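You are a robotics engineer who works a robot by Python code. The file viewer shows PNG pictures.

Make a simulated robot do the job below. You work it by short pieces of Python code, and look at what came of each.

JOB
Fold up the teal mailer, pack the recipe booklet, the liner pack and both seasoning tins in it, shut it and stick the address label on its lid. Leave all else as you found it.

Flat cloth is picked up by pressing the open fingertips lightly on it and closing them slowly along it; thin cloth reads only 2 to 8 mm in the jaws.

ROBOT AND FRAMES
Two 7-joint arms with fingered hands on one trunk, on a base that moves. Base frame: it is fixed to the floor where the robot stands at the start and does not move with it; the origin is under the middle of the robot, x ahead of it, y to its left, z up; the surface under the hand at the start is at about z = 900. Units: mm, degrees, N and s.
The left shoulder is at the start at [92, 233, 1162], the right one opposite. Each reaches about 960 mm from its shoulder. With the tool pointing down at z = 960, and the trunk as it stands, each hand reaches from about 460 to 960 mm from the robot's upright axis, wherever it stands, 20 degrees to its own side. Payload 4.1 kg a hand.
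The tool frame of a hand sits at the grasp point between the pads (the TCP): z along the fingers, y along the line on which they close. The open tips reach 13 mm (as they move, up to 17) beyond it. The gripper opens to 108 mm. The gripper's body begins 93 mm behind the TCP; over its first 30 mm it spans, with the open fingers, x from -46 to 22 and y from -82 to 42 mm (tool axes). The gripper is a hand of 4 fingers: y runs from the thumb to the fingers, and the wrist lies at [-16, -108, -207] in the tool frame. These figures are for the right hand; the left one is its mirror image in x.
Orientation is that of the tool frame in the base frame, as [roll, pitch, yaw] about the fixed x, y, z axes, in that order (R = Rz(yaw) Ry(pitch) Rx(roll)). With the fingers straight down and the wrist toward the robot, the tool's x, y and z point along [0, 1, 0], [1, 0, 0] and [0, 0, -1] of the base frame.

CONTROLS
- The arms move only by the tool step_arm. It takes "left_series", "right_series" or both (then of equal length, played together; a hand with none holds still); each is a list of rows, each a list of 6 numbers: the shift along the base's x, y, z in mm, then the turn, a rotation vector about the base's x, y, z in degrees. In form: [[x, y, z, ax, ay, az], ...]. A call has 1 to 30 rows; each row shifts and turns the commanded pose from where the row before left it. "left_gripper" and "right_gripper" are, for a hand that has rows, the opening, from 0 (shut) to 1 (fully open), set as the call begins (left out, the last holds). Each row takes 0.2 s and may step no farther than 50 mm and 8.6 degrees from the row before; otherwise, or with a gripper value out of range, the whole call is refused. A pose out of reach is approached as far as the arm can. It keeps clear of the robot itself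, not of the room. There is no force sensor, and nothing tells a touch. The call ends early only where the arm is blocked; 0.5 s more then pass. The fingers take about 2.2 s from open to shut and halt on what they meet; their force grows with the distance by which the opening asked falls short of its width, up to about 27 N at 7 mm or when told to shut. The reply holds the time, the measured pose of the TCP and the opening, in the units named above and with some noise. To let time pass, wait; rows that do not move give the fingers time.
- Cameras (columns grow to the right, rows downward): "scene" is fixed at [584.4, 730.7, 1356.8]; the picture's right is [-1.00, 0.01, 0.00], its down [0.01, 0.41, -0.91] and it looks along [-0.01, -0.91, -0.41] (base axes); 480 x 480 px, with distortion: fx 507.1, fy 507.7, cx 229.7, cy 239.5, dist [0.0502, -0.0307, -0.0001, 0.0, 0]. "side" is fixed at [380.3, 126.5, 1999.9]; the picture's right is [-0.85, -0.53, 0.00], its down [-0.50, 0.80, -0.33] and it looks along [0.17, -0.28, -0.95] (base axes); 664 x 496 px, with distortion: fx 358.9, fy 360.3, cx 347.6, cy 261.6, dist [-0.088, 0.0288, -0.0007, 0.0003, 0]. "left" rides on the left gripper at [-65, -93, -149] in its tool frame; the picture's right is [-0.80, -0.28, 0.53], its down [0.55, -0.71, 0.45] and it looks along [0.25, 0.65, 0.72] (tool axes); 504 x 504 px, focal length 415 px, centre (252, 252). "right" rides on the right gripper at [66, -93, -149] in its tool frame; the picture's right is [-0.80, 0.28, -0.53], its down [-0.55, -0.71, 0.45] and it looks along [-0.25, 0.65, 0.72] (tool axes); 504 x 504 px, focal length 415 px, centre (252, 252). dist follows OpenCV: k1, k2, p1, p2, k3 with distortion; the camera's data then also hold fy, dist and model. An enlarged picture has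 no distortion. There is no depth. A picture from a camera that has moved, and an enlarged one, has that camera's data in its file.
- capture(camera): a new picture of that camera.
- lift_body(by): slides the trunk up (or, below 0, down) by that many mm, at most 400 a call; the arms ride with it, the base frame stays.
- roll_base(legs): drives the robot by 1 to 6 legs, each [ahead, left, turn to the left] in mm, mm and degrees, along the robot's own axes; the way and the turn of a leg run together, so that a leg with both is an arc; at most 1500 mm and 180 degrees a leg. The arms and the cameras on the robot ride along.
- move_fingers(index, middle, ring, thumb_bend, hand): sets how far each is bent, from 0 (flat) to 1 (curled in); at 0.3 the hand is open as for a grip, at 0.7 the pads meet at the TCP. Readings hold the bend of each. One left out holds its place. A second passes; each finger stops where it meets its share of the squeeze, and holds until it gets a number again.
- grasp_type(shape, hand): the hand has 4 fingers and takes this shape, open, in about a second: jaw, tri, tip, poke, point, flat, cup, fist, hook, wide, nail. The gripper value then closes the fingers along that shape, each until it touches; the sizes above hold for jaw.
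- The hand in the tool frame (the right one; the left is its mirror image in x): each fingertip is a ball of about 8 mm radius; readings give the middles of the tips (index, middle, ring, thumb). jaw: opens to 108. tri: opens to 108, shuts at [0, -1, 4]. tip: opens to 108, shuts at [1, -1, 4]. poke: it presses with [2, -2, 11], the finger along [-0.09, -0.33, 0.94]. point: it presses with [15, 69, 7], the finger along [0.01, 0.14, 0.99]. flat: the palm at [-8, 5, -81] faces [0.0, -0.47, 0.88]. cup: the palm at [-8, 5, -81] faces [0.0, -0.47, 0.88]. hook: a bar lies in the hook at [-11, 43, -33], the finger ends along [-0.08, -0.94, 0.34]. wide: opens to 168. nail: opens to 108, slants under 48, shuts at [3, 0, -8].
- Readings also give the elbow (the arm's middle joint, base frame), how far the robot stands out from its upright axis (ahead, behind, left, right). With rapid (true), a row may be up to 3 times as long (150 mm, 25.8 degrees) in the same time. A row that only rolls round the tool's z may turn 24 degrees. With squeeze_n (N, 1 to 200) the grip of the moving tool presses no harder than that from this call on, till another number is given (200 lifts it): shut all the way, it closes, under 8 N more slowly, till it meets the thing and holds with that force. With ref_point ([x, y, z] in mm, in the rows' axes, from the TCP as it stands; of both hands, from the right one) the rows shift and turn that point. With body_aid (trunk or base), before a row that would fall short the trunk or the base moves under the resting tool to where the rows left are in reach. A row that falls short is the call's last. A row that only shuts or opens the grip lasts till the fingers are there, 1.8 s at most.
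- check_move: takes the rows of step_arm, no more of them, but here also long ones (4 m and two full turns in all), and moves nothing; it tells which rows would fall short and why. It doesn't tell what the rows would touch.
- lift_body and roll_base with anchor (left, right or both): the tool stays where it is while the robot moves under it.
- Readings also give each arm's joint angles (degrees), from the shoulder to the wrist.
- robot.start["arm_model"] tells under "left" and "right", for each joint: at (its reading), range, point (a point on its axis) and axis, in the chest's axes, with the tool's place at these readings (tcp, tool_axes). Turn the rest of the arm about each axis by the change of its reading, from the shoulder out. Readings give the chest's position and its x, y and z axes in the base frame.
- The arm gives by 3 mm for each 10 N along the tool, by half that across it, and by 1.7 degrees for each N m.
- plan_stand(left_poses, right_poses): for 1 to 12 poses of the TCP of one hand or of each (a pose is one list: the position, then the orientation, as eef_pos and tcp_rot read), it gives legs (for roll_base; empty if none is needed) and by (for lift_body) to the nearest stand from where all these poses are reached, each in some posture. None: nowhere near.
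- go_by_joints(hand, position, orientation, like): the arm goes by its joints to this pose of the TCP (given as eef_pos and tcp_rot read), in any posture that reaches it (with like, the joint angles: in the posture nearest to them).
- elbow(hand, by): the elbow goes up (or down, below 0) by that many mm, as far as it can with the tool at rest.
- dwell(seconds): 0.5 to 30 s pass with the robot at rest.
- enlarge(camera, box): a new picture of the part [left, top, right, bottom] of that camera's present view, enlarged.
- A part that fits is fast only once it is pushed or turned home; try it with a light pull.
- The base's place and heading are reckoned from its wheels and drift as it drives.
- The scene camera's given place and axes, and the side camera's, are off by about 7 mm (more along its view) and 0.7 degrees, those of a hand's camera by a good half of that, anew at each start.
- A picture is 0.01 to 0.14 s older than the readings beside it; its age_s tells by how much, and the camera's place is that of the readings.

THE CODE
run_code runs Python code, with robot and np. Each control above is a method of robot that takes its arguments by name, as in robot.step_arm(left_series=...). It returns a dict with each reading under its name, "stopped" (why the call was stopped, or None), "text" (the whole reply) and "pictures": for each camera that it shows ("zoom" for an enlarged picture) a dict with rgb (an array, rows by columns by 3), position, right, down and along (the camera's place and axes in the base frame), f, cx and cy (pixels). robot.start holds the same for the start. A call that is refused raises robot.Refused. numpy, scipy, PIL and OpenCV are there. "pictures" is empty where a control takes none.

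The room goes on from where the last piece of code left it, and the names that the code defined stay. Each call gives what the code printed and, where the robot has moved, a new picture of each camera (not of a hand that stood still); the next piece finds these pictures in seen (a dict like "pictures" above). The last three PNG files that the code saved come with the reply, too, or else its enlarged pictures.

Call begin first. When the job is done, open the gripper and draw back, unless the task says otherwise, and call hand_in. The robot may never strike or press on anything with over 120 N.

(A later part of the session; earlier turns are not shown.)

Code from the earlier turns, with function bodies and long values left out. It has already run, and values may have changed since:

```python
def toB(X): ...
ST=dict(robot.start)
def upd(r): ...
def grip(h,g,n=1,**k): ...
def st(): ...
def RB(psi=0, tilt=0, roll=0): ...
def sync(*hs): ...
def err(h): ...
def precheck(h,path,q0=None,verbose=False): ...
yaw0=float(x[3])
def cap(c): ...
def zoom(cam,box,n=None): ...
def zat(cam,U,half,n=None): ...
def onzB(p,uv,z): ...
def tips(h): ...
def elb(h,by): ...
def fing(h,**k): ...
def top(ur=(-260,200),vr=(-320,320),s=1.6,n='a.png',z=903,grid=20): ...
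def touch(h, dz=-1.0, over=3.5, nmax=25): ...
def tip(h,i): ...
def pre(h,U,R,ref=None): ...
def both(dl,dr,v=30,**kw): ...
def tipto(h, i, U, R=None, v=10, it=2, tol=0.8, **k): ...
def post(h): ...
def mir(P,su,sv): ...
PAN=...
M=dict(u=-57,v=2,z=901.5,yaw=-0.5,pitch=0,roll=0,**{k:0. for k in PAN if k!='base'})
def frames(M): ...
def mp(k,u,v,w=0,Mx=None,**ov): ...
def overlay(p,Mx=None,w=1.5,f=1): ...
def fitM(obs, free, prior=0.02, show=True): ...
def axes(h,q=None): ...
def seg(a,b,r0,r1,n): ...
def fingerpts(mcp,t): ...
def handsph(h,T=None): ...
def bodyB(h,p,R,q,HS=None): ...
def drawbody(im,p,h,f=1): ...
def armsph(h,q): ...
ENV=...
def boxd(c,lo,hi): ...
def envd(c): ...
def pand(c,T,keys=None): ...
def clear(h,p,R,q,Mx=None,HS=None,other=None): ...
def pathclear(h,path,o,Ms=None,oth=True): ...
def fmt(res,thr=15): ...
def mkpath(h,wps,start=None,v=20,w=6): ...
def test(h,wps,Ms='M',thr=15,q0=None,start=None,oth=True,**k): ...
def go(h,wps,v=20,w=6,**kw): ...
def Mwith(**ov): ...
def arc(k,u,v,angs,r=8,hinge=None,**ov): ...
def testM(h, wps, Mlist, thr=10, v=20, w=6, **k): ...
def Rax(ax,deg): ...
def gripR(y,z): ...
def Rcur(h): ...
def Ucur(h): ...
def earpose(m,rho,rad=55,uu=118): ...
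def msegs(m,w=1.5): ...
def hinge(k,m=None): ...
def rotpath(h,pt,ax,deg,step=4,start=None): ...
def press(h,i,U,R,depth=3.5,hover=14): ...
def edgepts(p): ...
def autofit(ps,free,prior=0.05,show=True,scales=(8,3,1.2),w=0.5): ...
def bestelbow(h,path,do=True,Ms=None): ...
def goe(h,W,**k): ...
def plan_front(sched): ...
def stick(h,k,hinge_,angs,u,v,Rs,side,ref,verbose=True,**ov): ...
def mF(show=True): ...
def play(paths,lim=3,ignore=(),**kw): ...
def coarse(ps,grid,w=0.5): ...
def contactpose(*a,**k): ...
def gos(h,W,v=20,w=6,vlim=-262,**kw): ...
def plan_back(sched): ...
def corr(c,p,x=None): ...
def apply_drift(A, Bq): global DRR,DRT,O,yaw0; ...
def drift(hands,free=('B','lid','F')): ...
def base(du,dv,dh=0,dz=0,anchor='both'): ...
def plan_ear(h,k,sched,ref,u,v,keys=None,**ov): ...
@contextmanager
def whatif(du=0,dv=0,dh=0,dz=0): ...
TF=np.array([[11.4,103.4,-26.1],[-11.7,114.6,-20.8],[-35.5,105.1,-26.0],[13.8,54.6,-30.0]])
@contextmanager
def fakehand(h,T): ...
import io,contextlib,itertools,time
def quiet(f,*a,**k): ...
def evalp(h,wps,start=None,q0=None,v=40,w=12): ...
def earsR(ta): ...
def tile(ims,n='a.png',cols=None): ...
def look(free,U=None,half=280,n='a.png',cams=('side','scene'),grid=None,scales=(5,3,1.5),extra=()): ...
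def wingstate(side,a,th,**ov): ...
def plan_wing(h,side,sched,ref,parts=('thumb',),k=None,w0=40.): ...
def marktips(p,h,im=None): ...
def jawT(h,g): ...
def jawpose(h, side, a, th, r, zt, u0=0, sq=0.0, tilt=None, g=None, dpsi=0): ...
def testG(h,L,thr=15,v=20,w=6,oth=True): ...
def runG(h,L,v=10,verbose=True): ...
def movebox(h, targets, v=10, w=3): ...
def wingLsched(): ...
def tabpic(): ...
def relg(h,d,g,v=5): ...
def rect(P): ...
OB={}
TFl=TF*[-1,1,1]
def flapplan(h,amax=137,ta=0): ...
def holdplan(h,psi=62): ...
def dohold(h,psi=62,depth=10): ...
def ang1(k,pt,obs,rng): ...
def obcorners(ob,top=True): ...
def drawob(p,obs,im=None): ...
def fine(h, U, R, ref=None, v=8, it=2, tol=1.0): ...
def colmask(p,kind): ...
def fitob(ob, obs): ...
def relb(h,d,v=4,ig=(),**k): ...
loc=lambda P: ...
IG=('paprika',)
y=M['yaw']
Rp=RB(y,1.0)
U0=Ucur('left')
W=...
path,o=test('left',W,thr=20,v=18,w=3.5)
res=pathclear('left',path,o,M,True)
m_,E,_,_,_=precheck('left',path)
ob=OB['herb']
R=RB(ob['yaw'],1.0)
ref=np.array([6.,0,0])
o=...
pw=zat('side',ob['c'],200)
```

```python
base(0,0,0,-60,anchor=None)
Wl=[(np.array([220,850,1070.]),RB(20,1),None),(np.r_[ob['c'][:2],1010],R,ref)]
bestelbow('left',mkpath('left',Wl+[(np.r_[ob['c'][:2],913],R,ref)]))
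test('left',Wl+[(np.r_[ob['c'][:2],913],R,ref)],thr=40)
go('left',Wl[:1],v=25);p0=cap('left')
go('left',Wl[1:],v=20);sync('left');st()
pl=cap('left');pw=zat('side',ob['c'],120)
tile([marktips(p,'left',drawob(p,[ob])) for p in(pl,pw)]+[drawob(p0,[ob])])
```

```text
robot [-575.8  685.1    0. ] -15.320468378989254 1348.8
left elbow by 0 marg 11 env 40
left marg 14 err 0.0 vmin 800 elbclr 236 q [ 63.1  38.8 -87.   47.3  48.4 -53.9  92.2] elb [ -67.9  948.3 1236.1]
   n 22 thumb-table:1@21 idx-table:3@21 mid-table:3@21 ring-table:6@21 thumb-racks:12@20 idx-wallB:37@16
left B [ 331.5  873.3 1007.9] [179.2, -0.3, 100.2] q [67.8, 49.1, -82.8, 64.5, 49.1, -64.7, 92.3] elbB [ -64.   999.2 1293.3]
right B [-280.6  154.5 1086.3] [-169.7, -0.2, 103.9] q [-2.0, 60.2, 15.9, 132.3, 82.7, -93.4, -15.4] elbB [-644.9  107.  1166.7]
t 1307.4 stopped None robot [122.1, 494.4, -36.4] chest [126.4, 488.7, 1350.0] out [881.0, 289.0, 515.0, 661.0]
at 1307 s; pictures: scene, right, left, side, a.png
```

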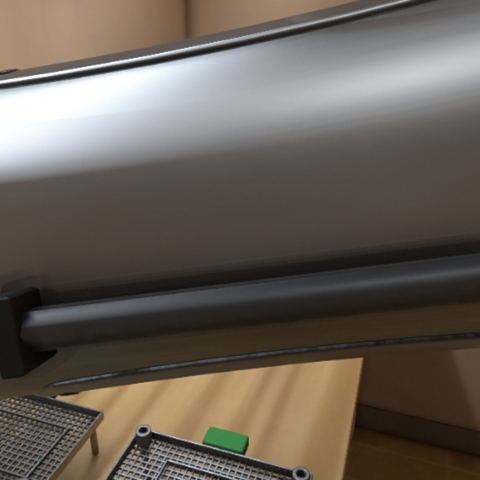

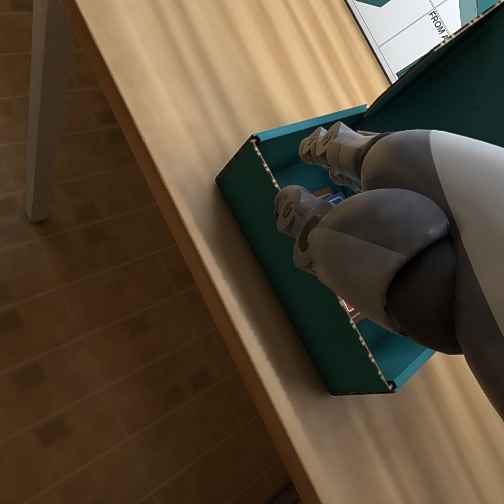

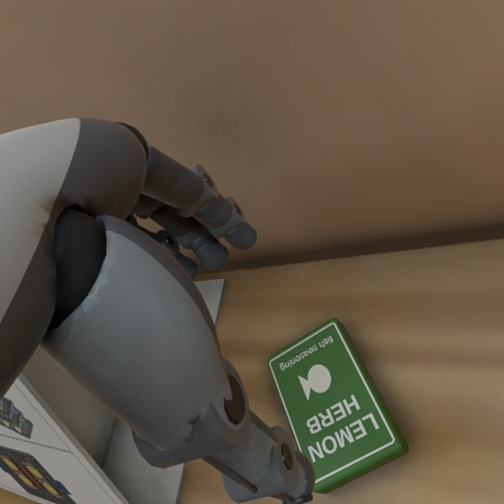

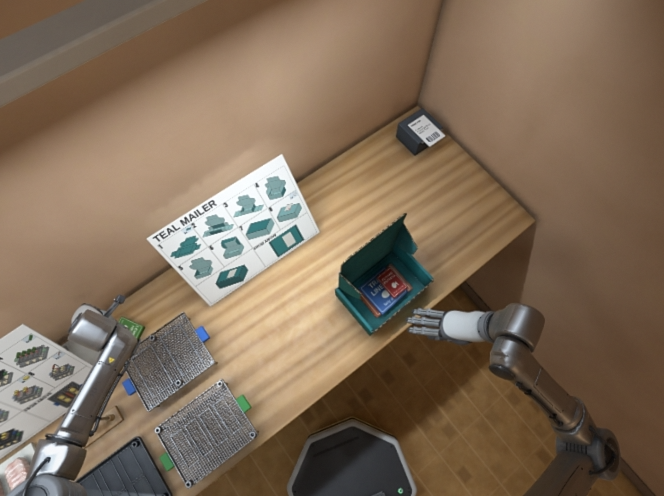

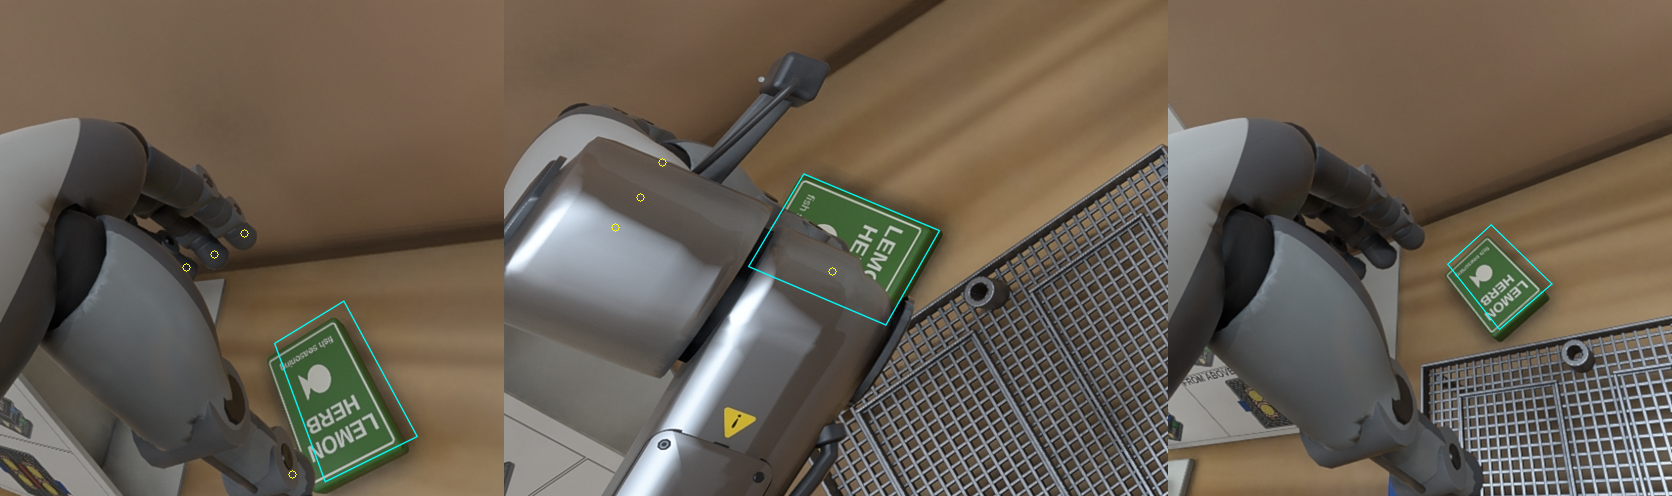

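```python
o2=dict(ob);o2['L']=86;o2['W']=54
fitob(o2,[(pl,0,(334,316)),(pl,1,(402,441)),(pl,3,(265,357)),(p0,0,(316,233)),(p0,1,(376,292)),(p0,3,(278,270))])
for z in(940,950,960): print(z,[np.round(onzB(p0,a,z)[:2]) for a in[(252,367),(504,315),(407,352)]])
d=o2['c']-ob['c'];ENV['racks']=([-170,680,900],[262+d[0],990,968]);R=RB(o2['yaw'],1.0);ref=np.array([6.,-2,0])
grip('left',0.95,n=2)
test('left',[(np.r_[o2['c'][:2],1005],R,ref),(np.r_[o2['c'][:2],913],R,ref)],thr=40)
go('left',[(np.r_[o2['c'][:2],1005],R,ref)],v=10)
print(fine('left',np.r_[o2['c'][:2],945],R,ref,v=10),np.round(tips('left'),1))
pl=cap('left');pw=zat('side',ob['c'],120)
tile([marktips(pl,'left',drawob(pl,[o2])),pw['rgb']])
```

```text
{'c': array([324.6, 882.6, 914.7]), 'L': 86, 'W': 54, 'yaw': np.float64(32.18380122460975)} [-0.5 -2.3  1.   2.2  0.8 -1.7  1.1  0.2  0.5 -0.7 -2.8  2.3]
940 [array([250., 936.]), array([254., 758.]), array([242., 818.])]
950 [array([247., 930.]), array([251., 758.]), array([238., 816.])]
960 [array([243., 924.]), array([247., 759.]), array([235., 814.])]
left marg 48 err 0.1 vmin 833 elbclr 236 q [ 62.1  40.2 -85.4  49.9  46.6 -55.5  93.6] elb [ -69.3  959.6 1235.7]
   n 6 thumb-table:2@5 mid-table:2@5 idx-table:2@5 ring-table:6@5 thumb-racks:12@2 idx-wallB:40@0
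[-0.1 -0.3  3.2] [[384.7 902.2 938.8]
 [374.3 919.  938.6]
 [364.4 934.2 941.9]
 [276.  853.6 938.9]]
at 1312 s; pictures: scene, left, side, a.png
```

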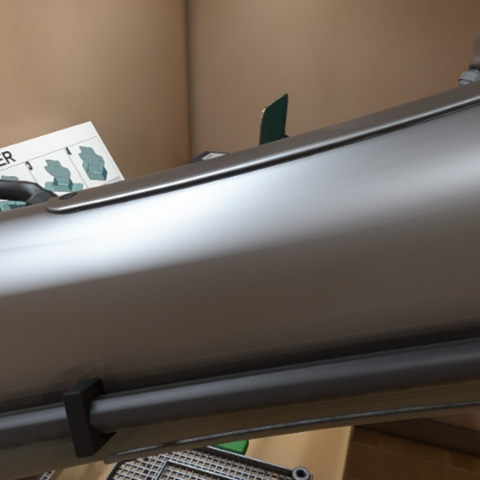

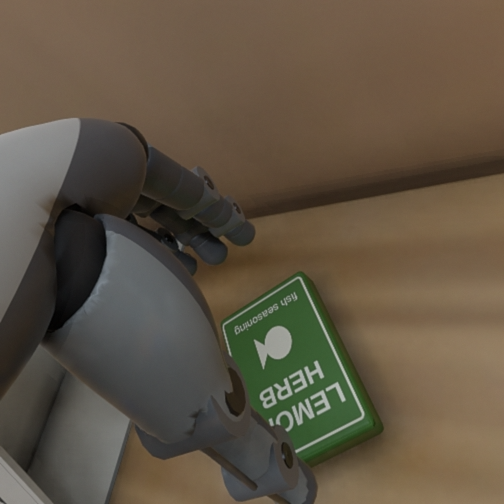

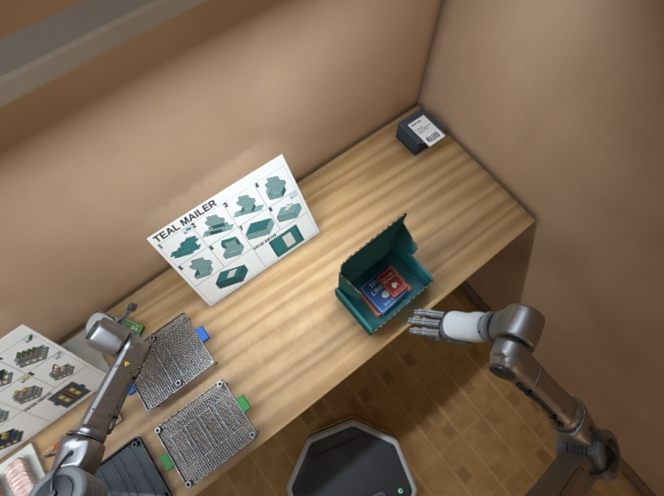

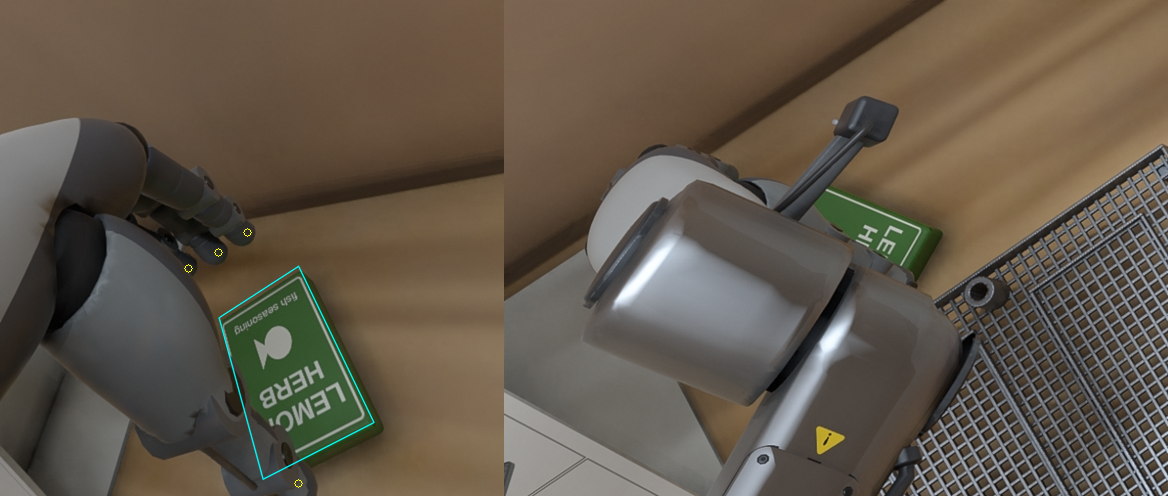

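```python
sync('left');T=tips('left');relb('left',[-1.5,-1,909-T[[0,1,3],2].mean()],v=6);print(np.round(tips('left'),1),err('left'))
grip('left',0.6,n=7,squeeze_n=9);print(ST['left_grip_width'],ST['left_bend'],np.round(tips('left'),1),err('left'))
fing('left',ring=0.34)
a1=cap('left')['rgb']
relb('left',[0,0,22],v=5);print(ST['left_grip_width'],np.round(ST['left_fingertips'],1).tolist())
upd(robot.dwell(seconds=2))
pl=cap('left')
tile([a1,pl['rgb']])
```

```text
[[383.9 901.2 911.6]
 [373.4 918.  911.5]
 [363.6 933.1 914.9]
 [275.3 852.4 911.8]] (array([ 0.8, -0.1,  2.6]), array([0.1, 0.1, 0.1]))
82.0 [0.4, 0.4, 0.4, 0.39] [[373.6 895.7 911.1]
 [364.8 911.7 911.6]
 [354.9 926.8 915.2]
 [285.4 855.5 910.8]] (array([ 0.7, -0.5,  2.8]), array([0. , 0. , 0.1]))
82.4 [[-9.0, 49.7, 4.5], [9.5, 49.2, 4.7], [28.0, 54.7, 0.2], [5.2, -48.7, 3.2]]
at 1320 s; pictures: scene, left, side, a.png
```

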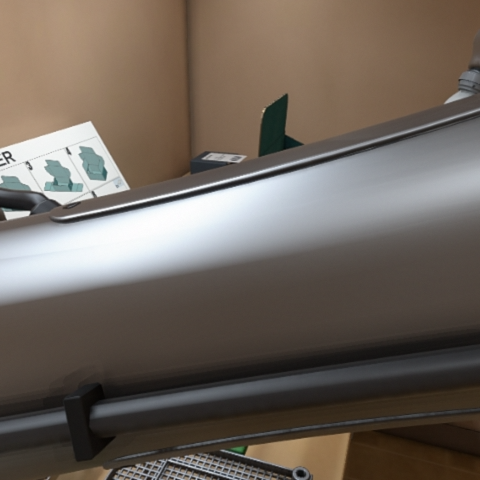

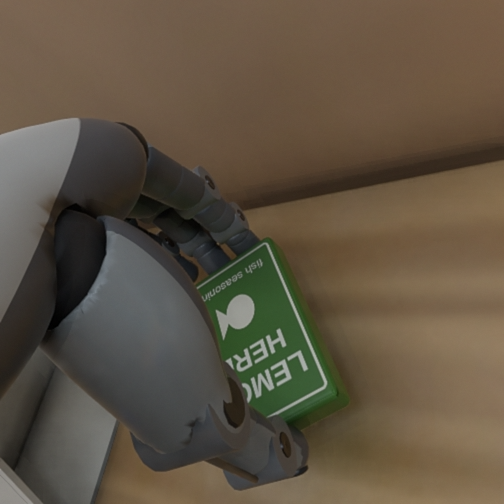

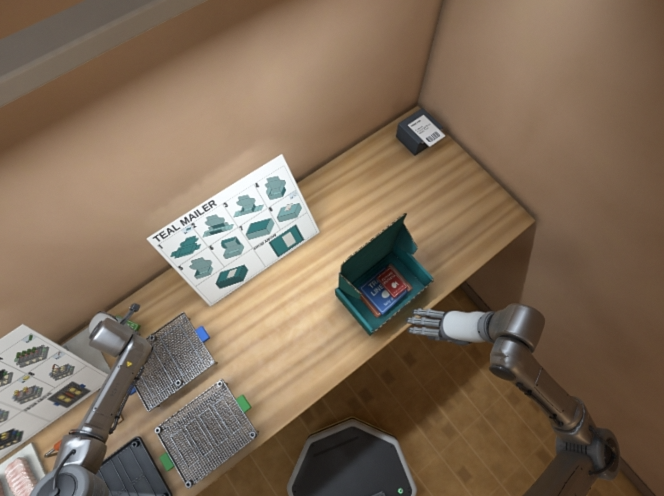

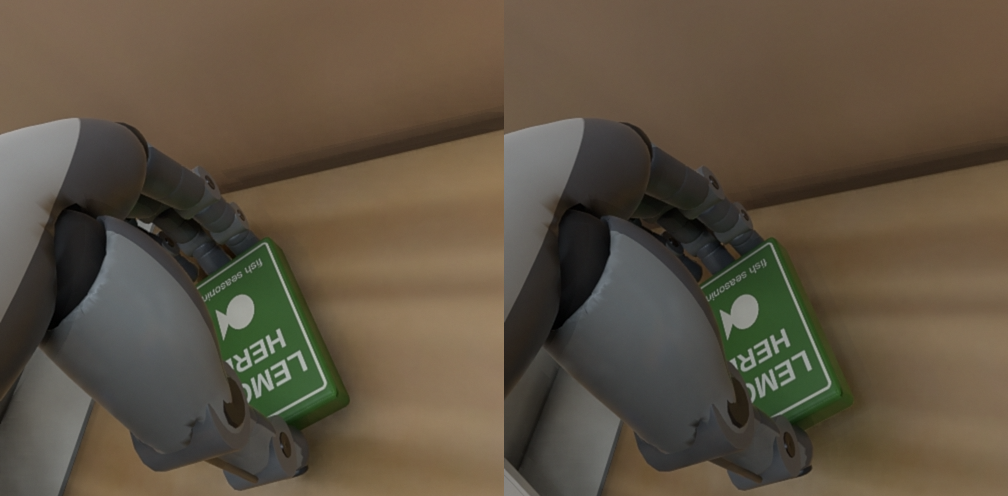

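```python
relb('left',[0,0,95],v=15)
Wb=[(np.array([180,820,1045.]),RB(15,1),None),(np.array([-15,700,1030.]),RB(-15,1),None)]
goe('left',Wb,v=20,w=3);print(ST['left_grip_width'])
base(0,0,0,60,anchor=None)
base(-55,-200,11,0,anchor=None);print(ST['left_grip_width'])
p=toB(np.r_[ST['robot x, y, heading'][:2],0]);hd=ST['robot x, y, heading'][2]-yaw0
base(-640-p[0],270-p[1],3-hd,0,anchor=None);print(ST['left_grip_width']);st()
```

```text
left elbow by -132 marg 11 env 29
82.3
robot [-575.8  685.1    0. ] -15.320468378989254 1408.2
robot [-632.  489.    0.] -4.620468378989255 1408.3
82.3
robot [-638.3  264.     0. ] 4.079531621010744 1407.8
82.3
left B [-115.1  467.4 1090.7] [178.8, -0.1, 73.7] q [22.5, 30.6, -37.6, 132.9, 10.1, -102.9, 53.9] elbB [-420.   684.6 1106.6]
right B [-181.1 -137.5 1146.9] [-169.8, -0.2, 123.6] q [-1.7, 60.3, 15.7, 132.1, 82.8, -93.4, -15.4] elbB [-504.4 -304.8 1225.8]
t 1334.4 stopped None robot [-87.7, 124.0, -17.0] chest [-83.0, 118.9, 1407.8] out [612.0, 289.0, 485.0, 662.0]
at 1334 s; pictures: scene, right, left, side
```

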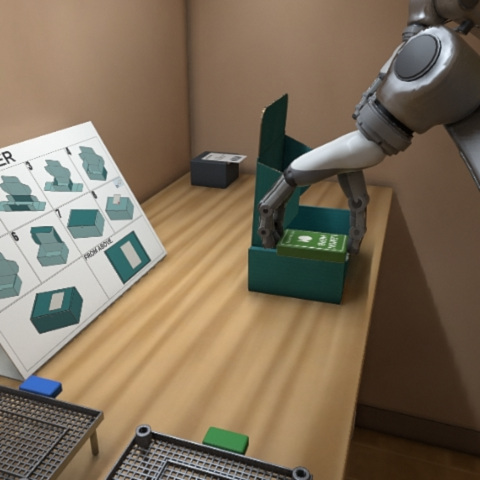

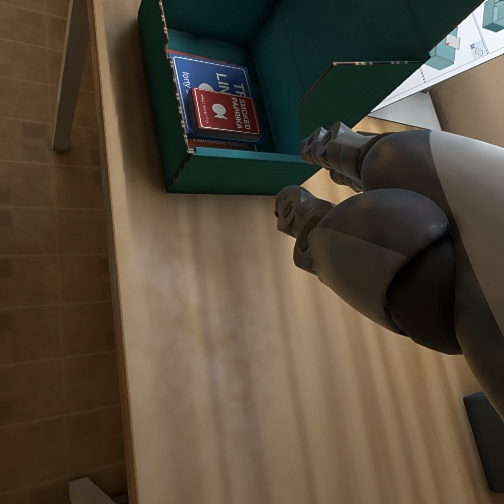

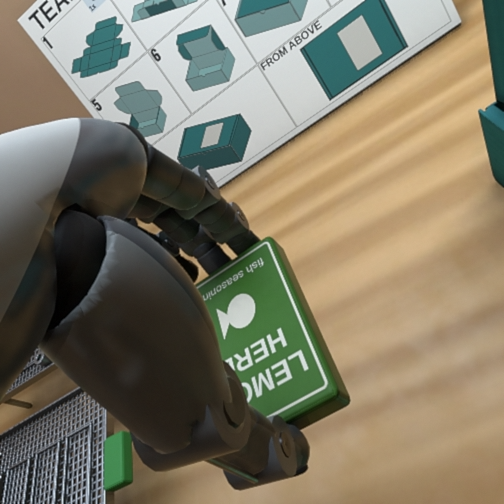

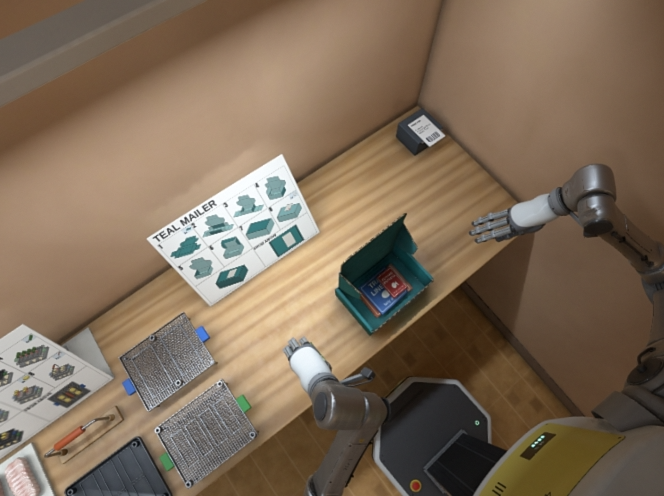

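```python
elb('right',-40);elb('left',130);st()
y=M['yaw'];Rp=RB(y,1.0)
W=[(mp('base',-95,200,135),Rp,None),(mp('base',-85,40,125),Rp,None)]
goe('left',W,v=20,w=4);sync()
hp=[cap('left'),cap('right')]
A_,B_=drift(hp,free=('B','lid'));print(A_,B_)
tile([overlay(p) for p in hp])
```

```text
left B [-115.   467.5 1090.7] [178.7, -0.2, 73.7] q [38.3, 51.2, -59.9, 135.7, 20.4, -92.3, 80.4] elbB [-370.9  778.  1229.5]
right B [-180.6 -138.2 1146.5] [-169.7, -0.2, 123.8] q [0.5, 54.8, 18.0, 132.2, 80.8, -99.9, -16.3] elbB [-495.2 -287.3 1193.6]
t 1336.3 stopped None robot [-87.7, 124.1, -17.0] chest [-83.4, 118.2, 1407.8] out [612.0, 289.0, 568.0, 642.0]
left elbow by -126 marg 12 env 40
{'u': -49.5, 'v': 174.9, 'yaw': 1.9, 'B': 90.8, 'lid': 1.9} med 0.68 inl 0.71 n 854
{'u': -52.1, 'v': 175.2, 'yaw': 0.9} med 1.64 inl 0.54 n 299
[-49.50604489826087, 174.8862541585358, 1.9224883952502183] [-52.05411393259687, 175.22446417791494, 0.8685904013083764]
at 1341 s; pictures: scene, left, side, a.png
```

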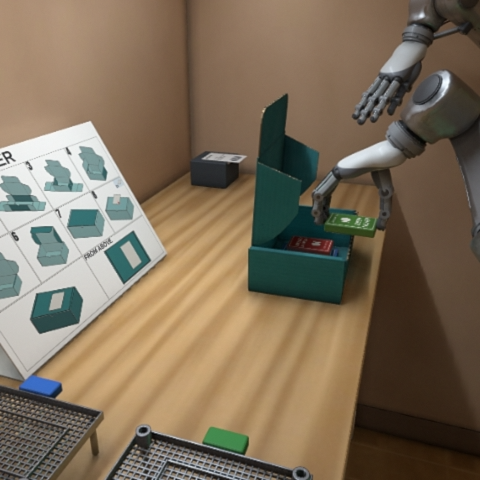

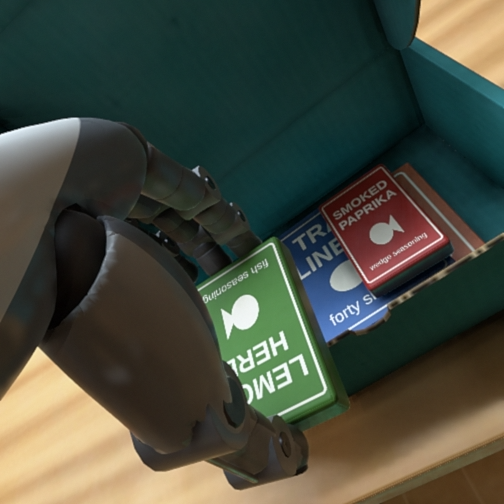

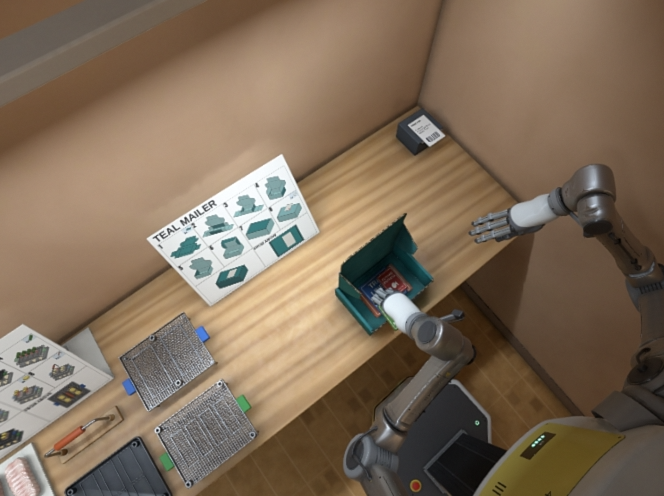

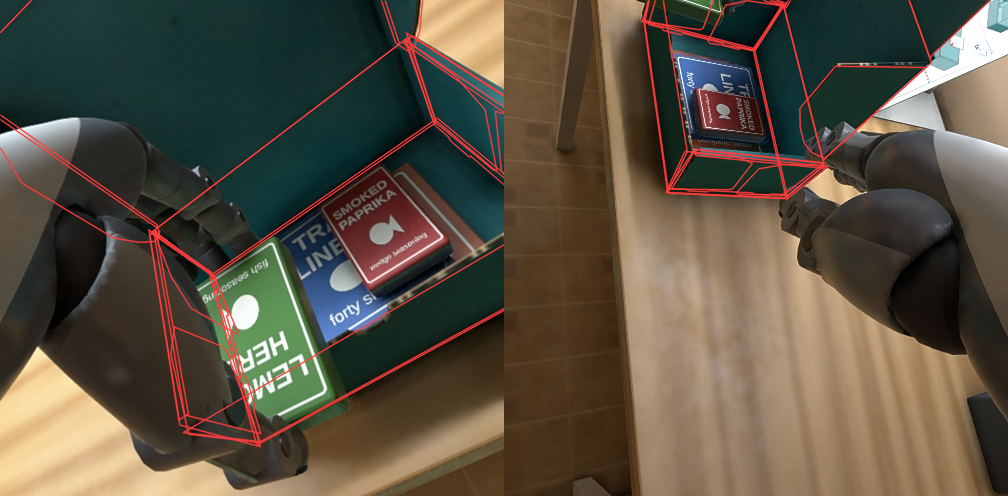

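```python
B_[2]=A_[2]-0.7;apply_drift(A_,B_);sync();y=M['yaw']
pl=cap('left')
Pp=np.array([onzB(pl,a,937) for a in[(381,165),(448,238),(368,290),(318,210)]]).reshape(4,3);print(np.round(loc(Pp),1))
zt=tips('left')[[0,1,3],2].mean()+6
Ph=np.array([onzB(pl,a,zt) for a in[(272,236),(338,393)]]).reshape(2,3);print(np.round(loc(Ph),1),loc(Ucur('left')))
off=loc(Ph)[:,1].mean()-loc(Ucur('left'))[1];vt=loc(Pp)[2:,1].max()+6-off;print(off,vt)
Rp=RB(y,1.0)
W=[(mp('base',-4,vt,112),Rp,None),(mp('base',-4,vt,56),Rp,None)]
path,o=test('left',W,thr=20,v=15)
go('left',W,v=15);print(ST['left_grip_width'],err('left'))
ps=look([],U=mp('base',0,0,50),half=160,extra=('left','right'));tile([p['rgb'] for p in ps])
```

```text
[[ 43.3 -57.7 937. ]
 [-37.2 -60.1 937. ]
 [-39.8  -4.2 937. ]
 [ 41.2  -2.4 937. ]]
[[ -43.    13.6 1029.2]
 [-123.3   14.4 1029.2]] [ -81.8   38.3 1026.6]
-24.279505303950135 27.869758818561465
left marg 13 err 0.0 vmin 215 elbclr 94 q [ 33.2   2.2 -59.3  88.9  -5.1 -85.5  66.5] elb [-358.9  483.3 1092.3]
   n 10 ring-lid:13@5 ring-B:15@9 palm-DL:17@6 mid-lid:18@5 thumb-F:19@9 mid-B:20@8
81.3 (array([0.5, 1.5, 1.9]), array([-0.1, -0.1,  0.4]))
at 1343 s; pictures: scene, left, side, a.png
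```

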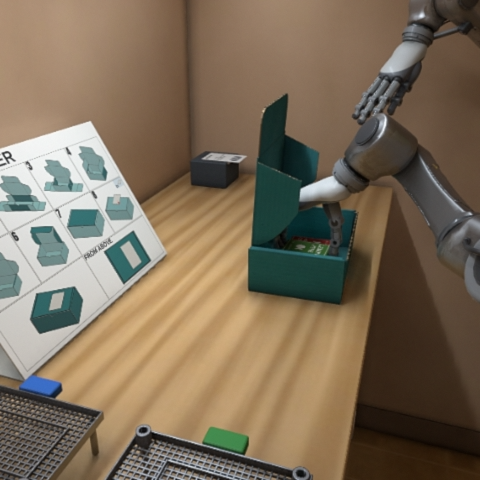

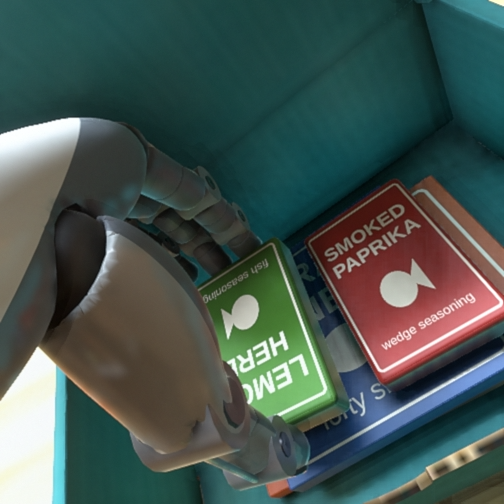

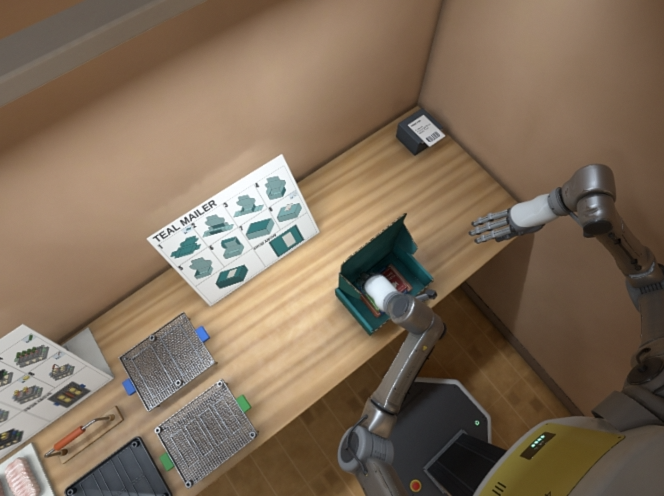

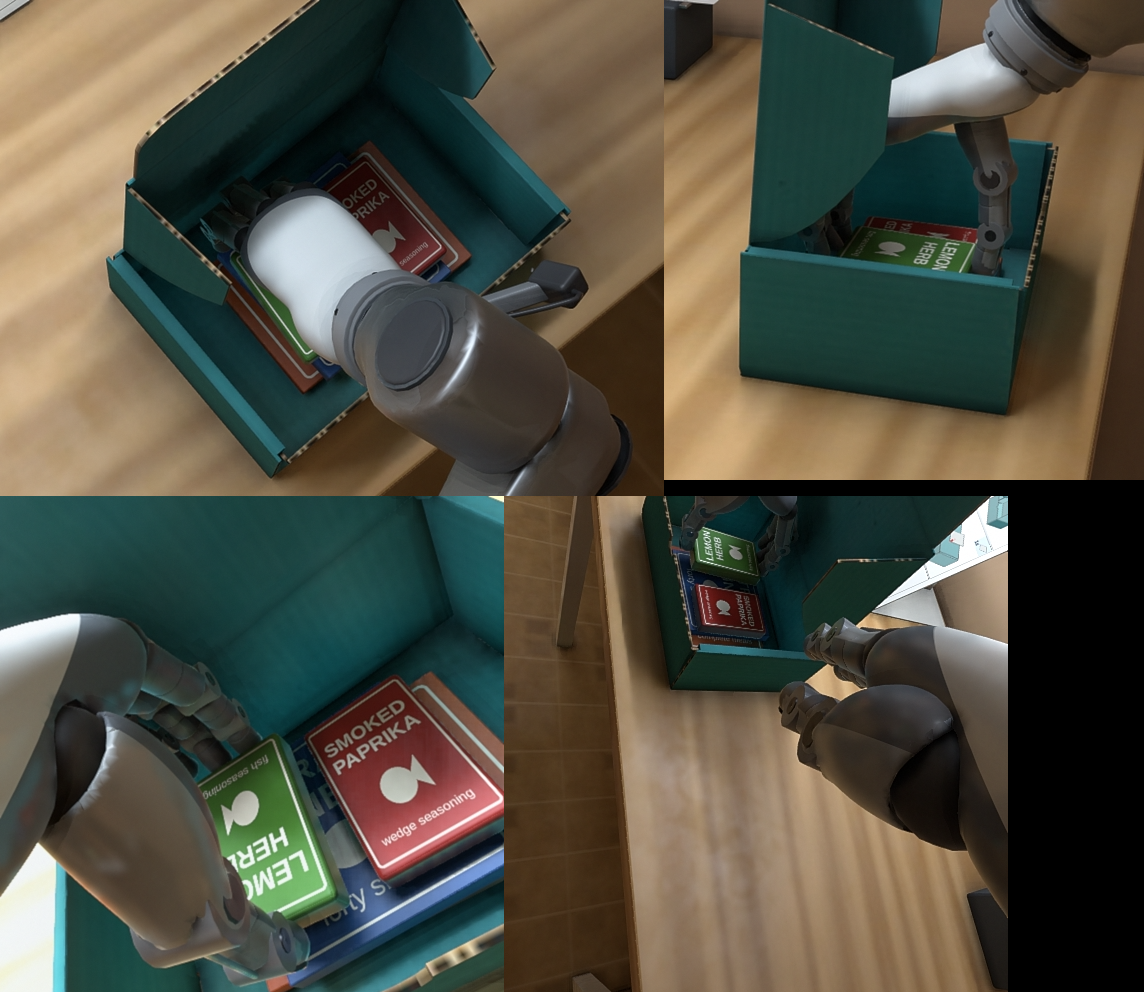

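```python
T=tips('left');relb('left',[0,-2,931.0-T[[0,1,3],2].mean()],v=5);print(np.round(tips('left'),1),err('left'))
grip('left',0.9,n=4);sync('left');relb('left',[0,0,25],v=8)
go('left',[(mp('base',-4,vt,112),Rp,None),(mp('base',-85,40,125),Rp,None),(mp('base',-100,220,130),RB(y-20,0),None)],v=25)
ps=look(['u','v','yaw','B','lid'],U=mp('base',0,0,90),half=200,extra=('left','right'));st()
```

```text
[[  -6.7  195.2  932.6]
 [  -4.8  213.7  933.7]
 [  -1.   232.5  937.7]
 [-102.8  206.1  933.6]] (array([-0.1,  1.8,  4.3]), array([-0.1, -0.2,  0.4]))
{'u': -49.0, 'v': 175.2, 'yaw': 1.9, 'B': 91.1, 'lid': 1.8} med 1.36 inl 0.59 n 1538
left B [-154.6  389.7 1029.8] [-180.0, 0.1, 50.1] q [20.6, 33.0, -49.7, 131.8, 13.1, -86.6, 44.7] elbB [-443.6  689.8 1104.3]
right B [-174.7 -139.6 1146. ] [-169.6, -0.2, 123.7] q [0.5, 54.7, 17.9, 132.1, 80.8, -99.9, -16.3] elbB [-484.8 -291.1 1196.8]
t 1352.3 stopped None robot [-87.7, 124.2, -17.0] chest [-83.9, 118.2, 1407.9] out [573.0, 289.0, 496.0, 642.0]
at 1352 s; pictures: scene, left, side, a.png
```

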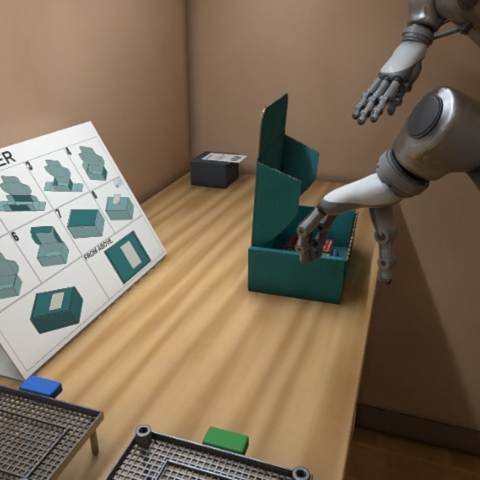

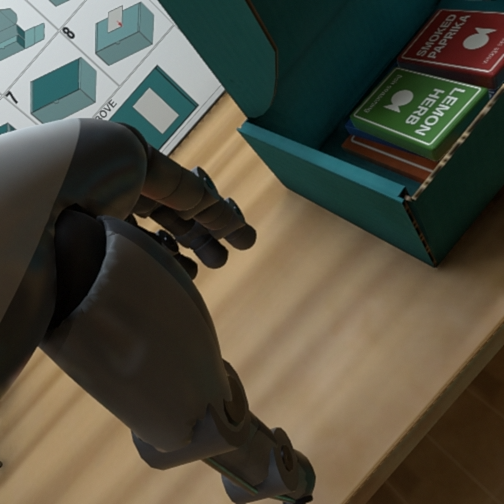

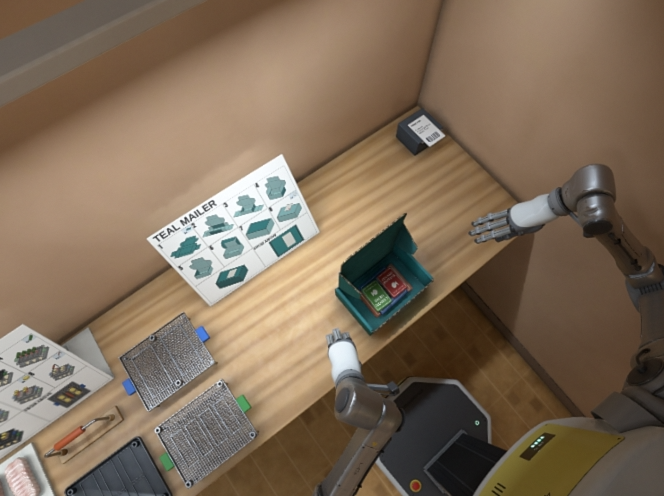

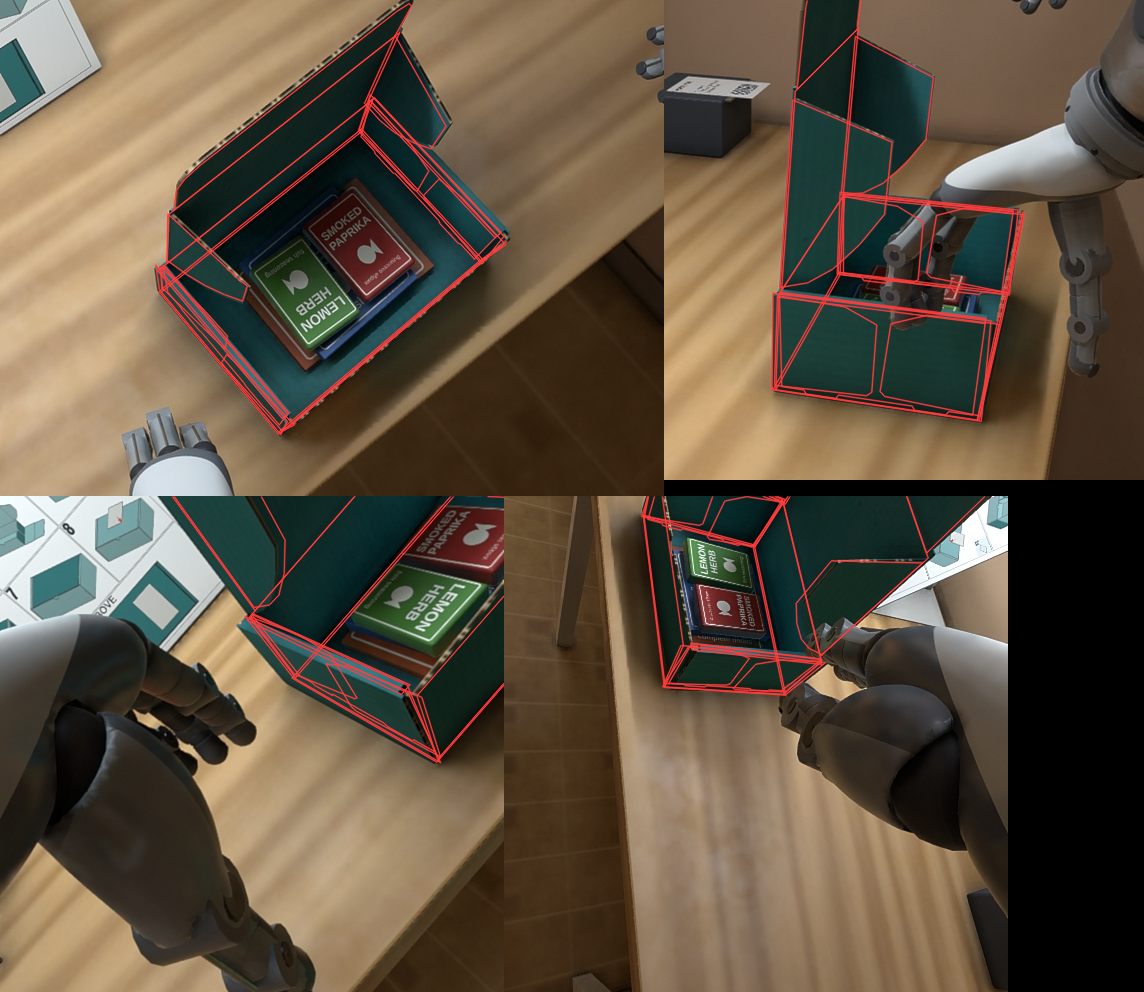

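```python
import inspect
print(ENV); print(TF,TFl)
ps=[cap('side'),cap('scene')]
tile([p['rgb'] for p in ps],'a.png')
```

```text
{'table': ([-188, -412, 860], [432, 2500, 900]), 'wallR': ([-3000, -900, 0], [900, -414, 3000]), 'wallB': ([432, -900, 0], [900, 3000, 3000]), 'disp': ([262, -352, 900], [388, -241, 962]), 'racks': ([-170, 680, 900], [np.float64(255.38872232322552), 990, 968]), 'board': ([232, 205, 900], [400, 630, 1000])}
[[ 11.4 103.4 -26.1]
 [-11.7 114.6 -20.8]
 [-35.5 105.1 -26. ]
 [ 13.8  54.6 -30. ]] [[-11.4 103.4 -26.1]
 [ 11.7 114.6 -20.8]
 [ 35.5 105.1 -26. ]
 [-13.8  54.6 -30. ]]
at 1352 s; pictures: a.png
```

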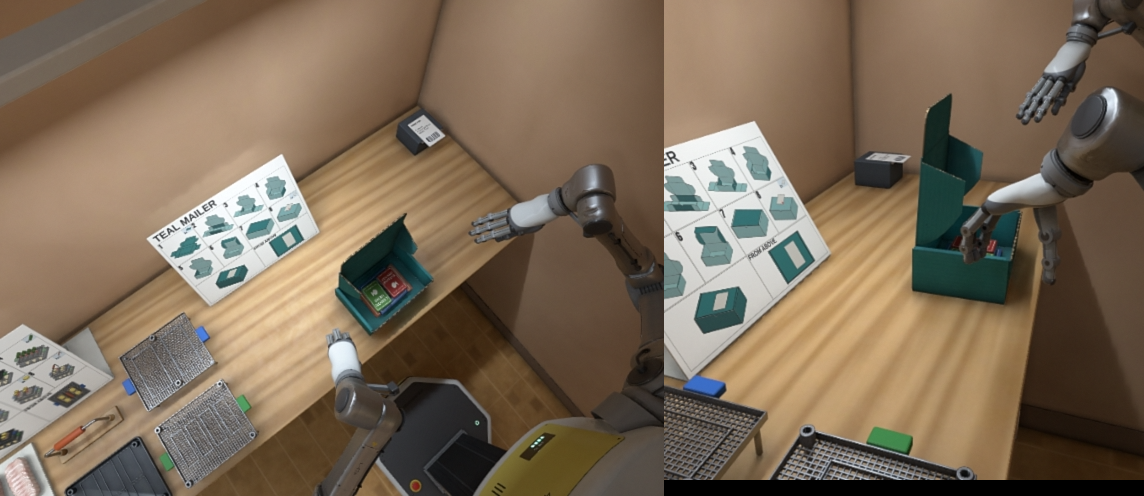

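```python
a=zoom('side',[140,140,330,310]);b=zoom('scene',[0,120,180,380])
tile([a['rgb'],b['rgb']],'a.png')
```

```text
at 1352 s; pictures: a.png
```

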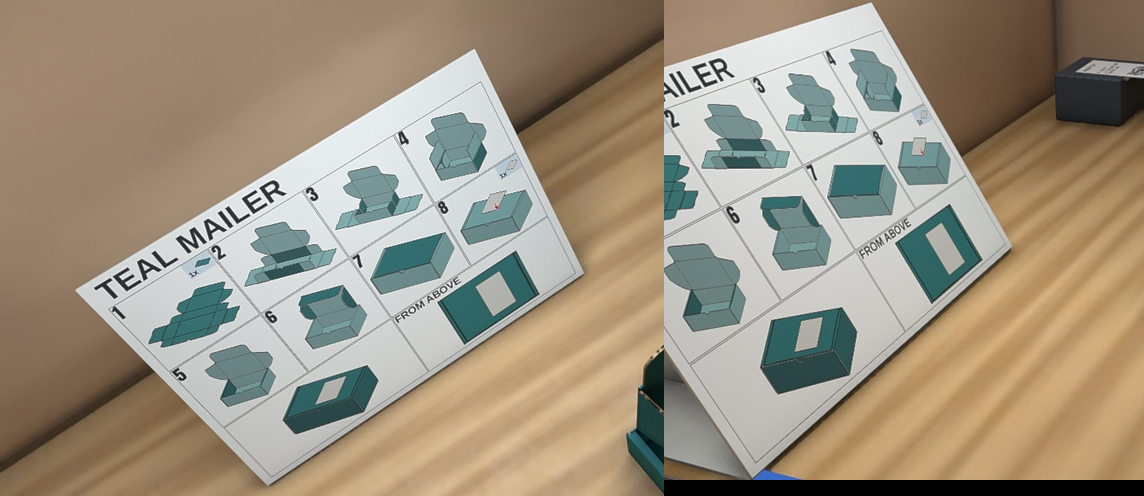

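```python
h='left'
def tuckplan(h,sched,v0=0,g=1.0,**ov):
    T=jawT(h,g);ref=T[1];W=[];Ms=[]
    with fakehand(h,T):
        for a,t,r,ps_,ta in sched:
            m=Mwith(lid=a,tuck=t,**ov);R=RB(ps_+M['yaw'],ta)
            P,who,w=contactpose(h,m,'tuck',322+r,v0,R,ref,['tuck'],w0=60.,parts=['idx','mid','ring'])
            print(a,t,np.round(P,1),np.round(loc(P),1),who,round(w));W.append((P,R,ref));Ms.append(m)
    return W,Ms,T
sched=[(0,2,58,-25,20),(10,4,58,-25,20),(20,7,59,-25,18),(30,9,60,-25,15),(40,10,60,-25,12),(50,10,60,-25,10),(60,10,60,-25,10),(70,10,60,-25,10),(80,10,60,-25,10),(86,11,60,-25,10),(85,25,59,-25,12),(84,40,58,-25,15),(83,55,57,-25,20),(82,65,56,-25,25)]
W,Ms,T=tuckplan(h,sched,v0=15)
P0,R0,ref=W[0]
A=[(np.array([-110,380,1200.]),RB(-22,20),ref),(P0+[-40,90,70],R0,ref),(P0+[15,0,55],R0,ref),(P0+[12,0,0],R0,ref)]
print(toB(np.array([584.4,730.7,1356.8])))
for du in (0,-60,-120):
  with whatif(du,0,0,0):
    with fakehand(h,T):
        print(du); bestelbow(h,mkpath(h,A+W),do=False); testM(h,A+W,[Mwith()]*len(A)+Ms,thr=12)
```

```text
0 2 [  54.3  193.5 1202.6] [ 103.8   15.  1202.6] idx-tuck -31
10 4 [   8.3  192.  1202.6] [  57.8   15.  1202.6] idx-tuck -25
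20 7 [ -39.2  190.5 1193. ] [  10.3   15.  1193. ] idx-tuck -18
30 9 [ -79.2  189.2 1175.9] [ -29.7   15.  1175.9] idx-tuck -15
40 10 [-112.1  188.2 1152.7] [ -62.7   15.  1152.7] idx-tuck -14
50 10 [-139.6  187.3 1124.5] [ -90.1   15.  1124.5] idx-tuck -13
60 10 [-161.5  186.6 1091.9] [-112.1   15.  1091.9] idx-tuck -12
70 10 [-177.3  186.  1055.8] [-127.9   15.  1055.8] idx-tuck -10
80 10 [-186.3  185.8 1017.5] [-137.    15.  1017.5] mid-tuck -9
86 11 [-188.5  185.7  993.8] [-139.1   15.   993.8] mid-tuck -9
85 25 [-186.   185.8  983.2] [-136.6   15.   983.2] mid-tuck -9
84 40 [-180.4  185.9  973.2] [-131.    15.   973.2] ring-tuck -9
83 55 [-172.9  186.2  965.7] [-123.5   15.   965.7] ring-tuck -11
82 65 [-166.6  186.4  963. ] [-117.2   15.   963. ] ring-tuck -12
[-237.8 1069.3 1356.8]
  whatif left err 0 [ 21.  33. -50. 132.  13. -87.  45.] elb [-442.  690. 1106.]
  whatif right err 0 [   1.   55.   17.  131.   81. -100.  -16.] elb [-483. -293. 1196.]
0
left elbow by 145 marg -25 env 40
left marg 1 err 21.9 vmin 256 elbclr 115 q [-16.5  -0.6 -53.  108.9 -36.1 -40.5  26.4] elb [-671.7  458.3 1035.2]
   n 54 idx-tuck:-0@39 mid-tuck:-0@47 ring-tuck:-0@51
  whatif left err 0 [ 26.  32. -47. 123.  18. -83.  42.] elb [-464.  680. 1119.]
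  whatif right err 0 [ 11.  55.  10. 122.  78. -99. -19.] elb [-490. -284. 1205.]
-60
left elbow by -73 marg 4 env 40
left marg 3 err 0.2 vmin 256 elbclr 122 q [ 18.5  18.7 -75.  104.2 -34.2 -57.3  70.3] elb [-516.8  595.6 1058.2]
   n 54 idx-tuck:-0@39 mid-tuck:-0@47 ring-tuck:-0@51
  whatif left err 0 [ 32.  30. -46. 113.  23. -79.  39.] elb [-487.  666. 1135.]
  whatif right err 0 [ 20.  54.   3. 111.  76. -98. -22.] elb [-499. -269. 1215.]
-120
left elbow by -71 marg 14 env 40
left marg 12 err 0.2 vmin 256 elbclr 151 q [ 20.2  15.3 -67.7  97.5 -28.9 -51.2  64.6] elb [-560.3  574.2 1058.9]
   n 54 idx-tuck:-0@39 mid-tuck:-0@47 ring-tuck:-0@51
at 1352 s; pictures: none, as the robot has not moved
```

```python
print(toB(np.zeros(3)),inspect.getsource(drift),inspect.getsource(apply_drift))
base(-120,0)
ps=[cap('left'),cap('right')]
tile([overlay(p) for p in ps],'a.png')
```

```text
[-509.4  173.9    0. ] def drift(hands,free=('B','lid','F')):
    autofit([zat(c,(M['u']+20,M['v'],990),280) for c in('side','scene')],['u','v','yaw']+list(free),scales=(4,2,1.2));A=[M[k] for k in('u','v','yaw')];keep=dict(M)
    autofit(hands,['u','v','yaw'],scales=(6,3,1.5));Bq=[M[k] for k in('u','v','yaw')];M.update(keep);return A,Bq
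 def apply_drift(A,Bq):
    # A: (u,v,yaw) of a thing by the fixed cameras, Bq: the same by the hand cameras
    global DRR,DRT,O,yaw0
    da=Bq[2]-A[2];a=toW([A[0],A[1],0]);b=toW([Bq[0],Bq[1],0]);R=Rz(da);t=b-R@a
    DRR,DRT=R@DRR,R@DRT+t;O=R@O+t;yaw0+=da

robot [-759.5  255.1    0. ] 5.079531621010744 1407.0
at 1355 s; pictures: scene, side, a.png
```

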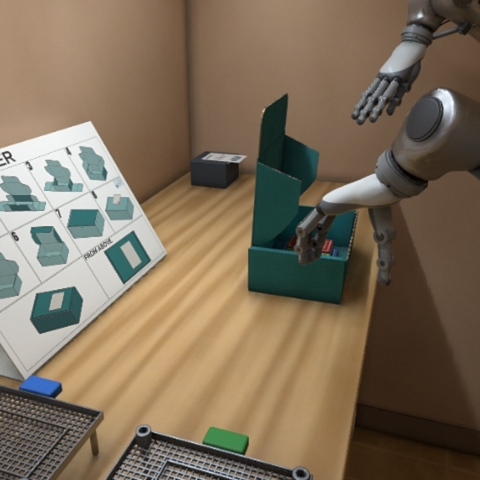

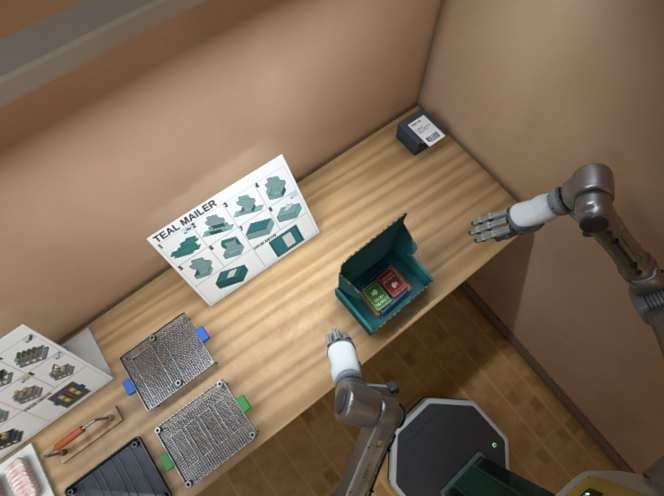

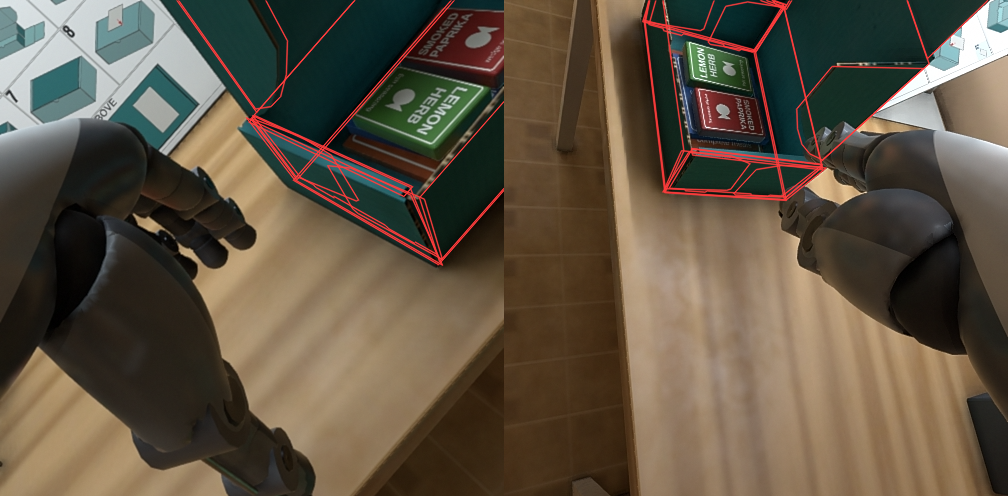

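```python
A_,B_=drift(ps);print(np.round(A_,1),np.round(B_,1))
tile([overlay(p,Mwith(u=B_[0],v=B_[1],yaw=B_[2])) for p in ps],'a.png')
q=[zat(c,(M['u']+20,M['v'],1020),220) for c in('side','scene')]
tile([overlay(p) for p in q],'b.png');print({k:round(v,1) for k,v in M.items()})
```

```text
{'u': -48.7, 'v': 175.0, 'yaw': 2.0, 'B': 91.2, 'lid': 1.6, 'F': 82.9} med 0.66 inl 0.72 n 886
{'u': -44.8, 'v': 180.2, 'yaw': 4.2} med 1.17 inl 0.68 n 392
[-48.7 175.    2. ] [-44.8 180.2   4.2]
{'u': -48.7, 'v': 175.0, 'z': 901.5, 'yaw': 2.0, 'pitch': 0, 'roll': 0, 'F': 82.9, 'B': 91.2, 'lid': 1.6, 'tuck': 2.1, 'FL': 87.4, 'BL': 95.8, 'DL': 101.5, 'L1': 90, 'L2': 90, 'L3': 90, 'FR': 90, 'BR': 89.1, 'DR': 96.5, 'R1': 90, 'R2': 90, 'R3': 90}
at 1355 s; pictures: a.png, b.png
```

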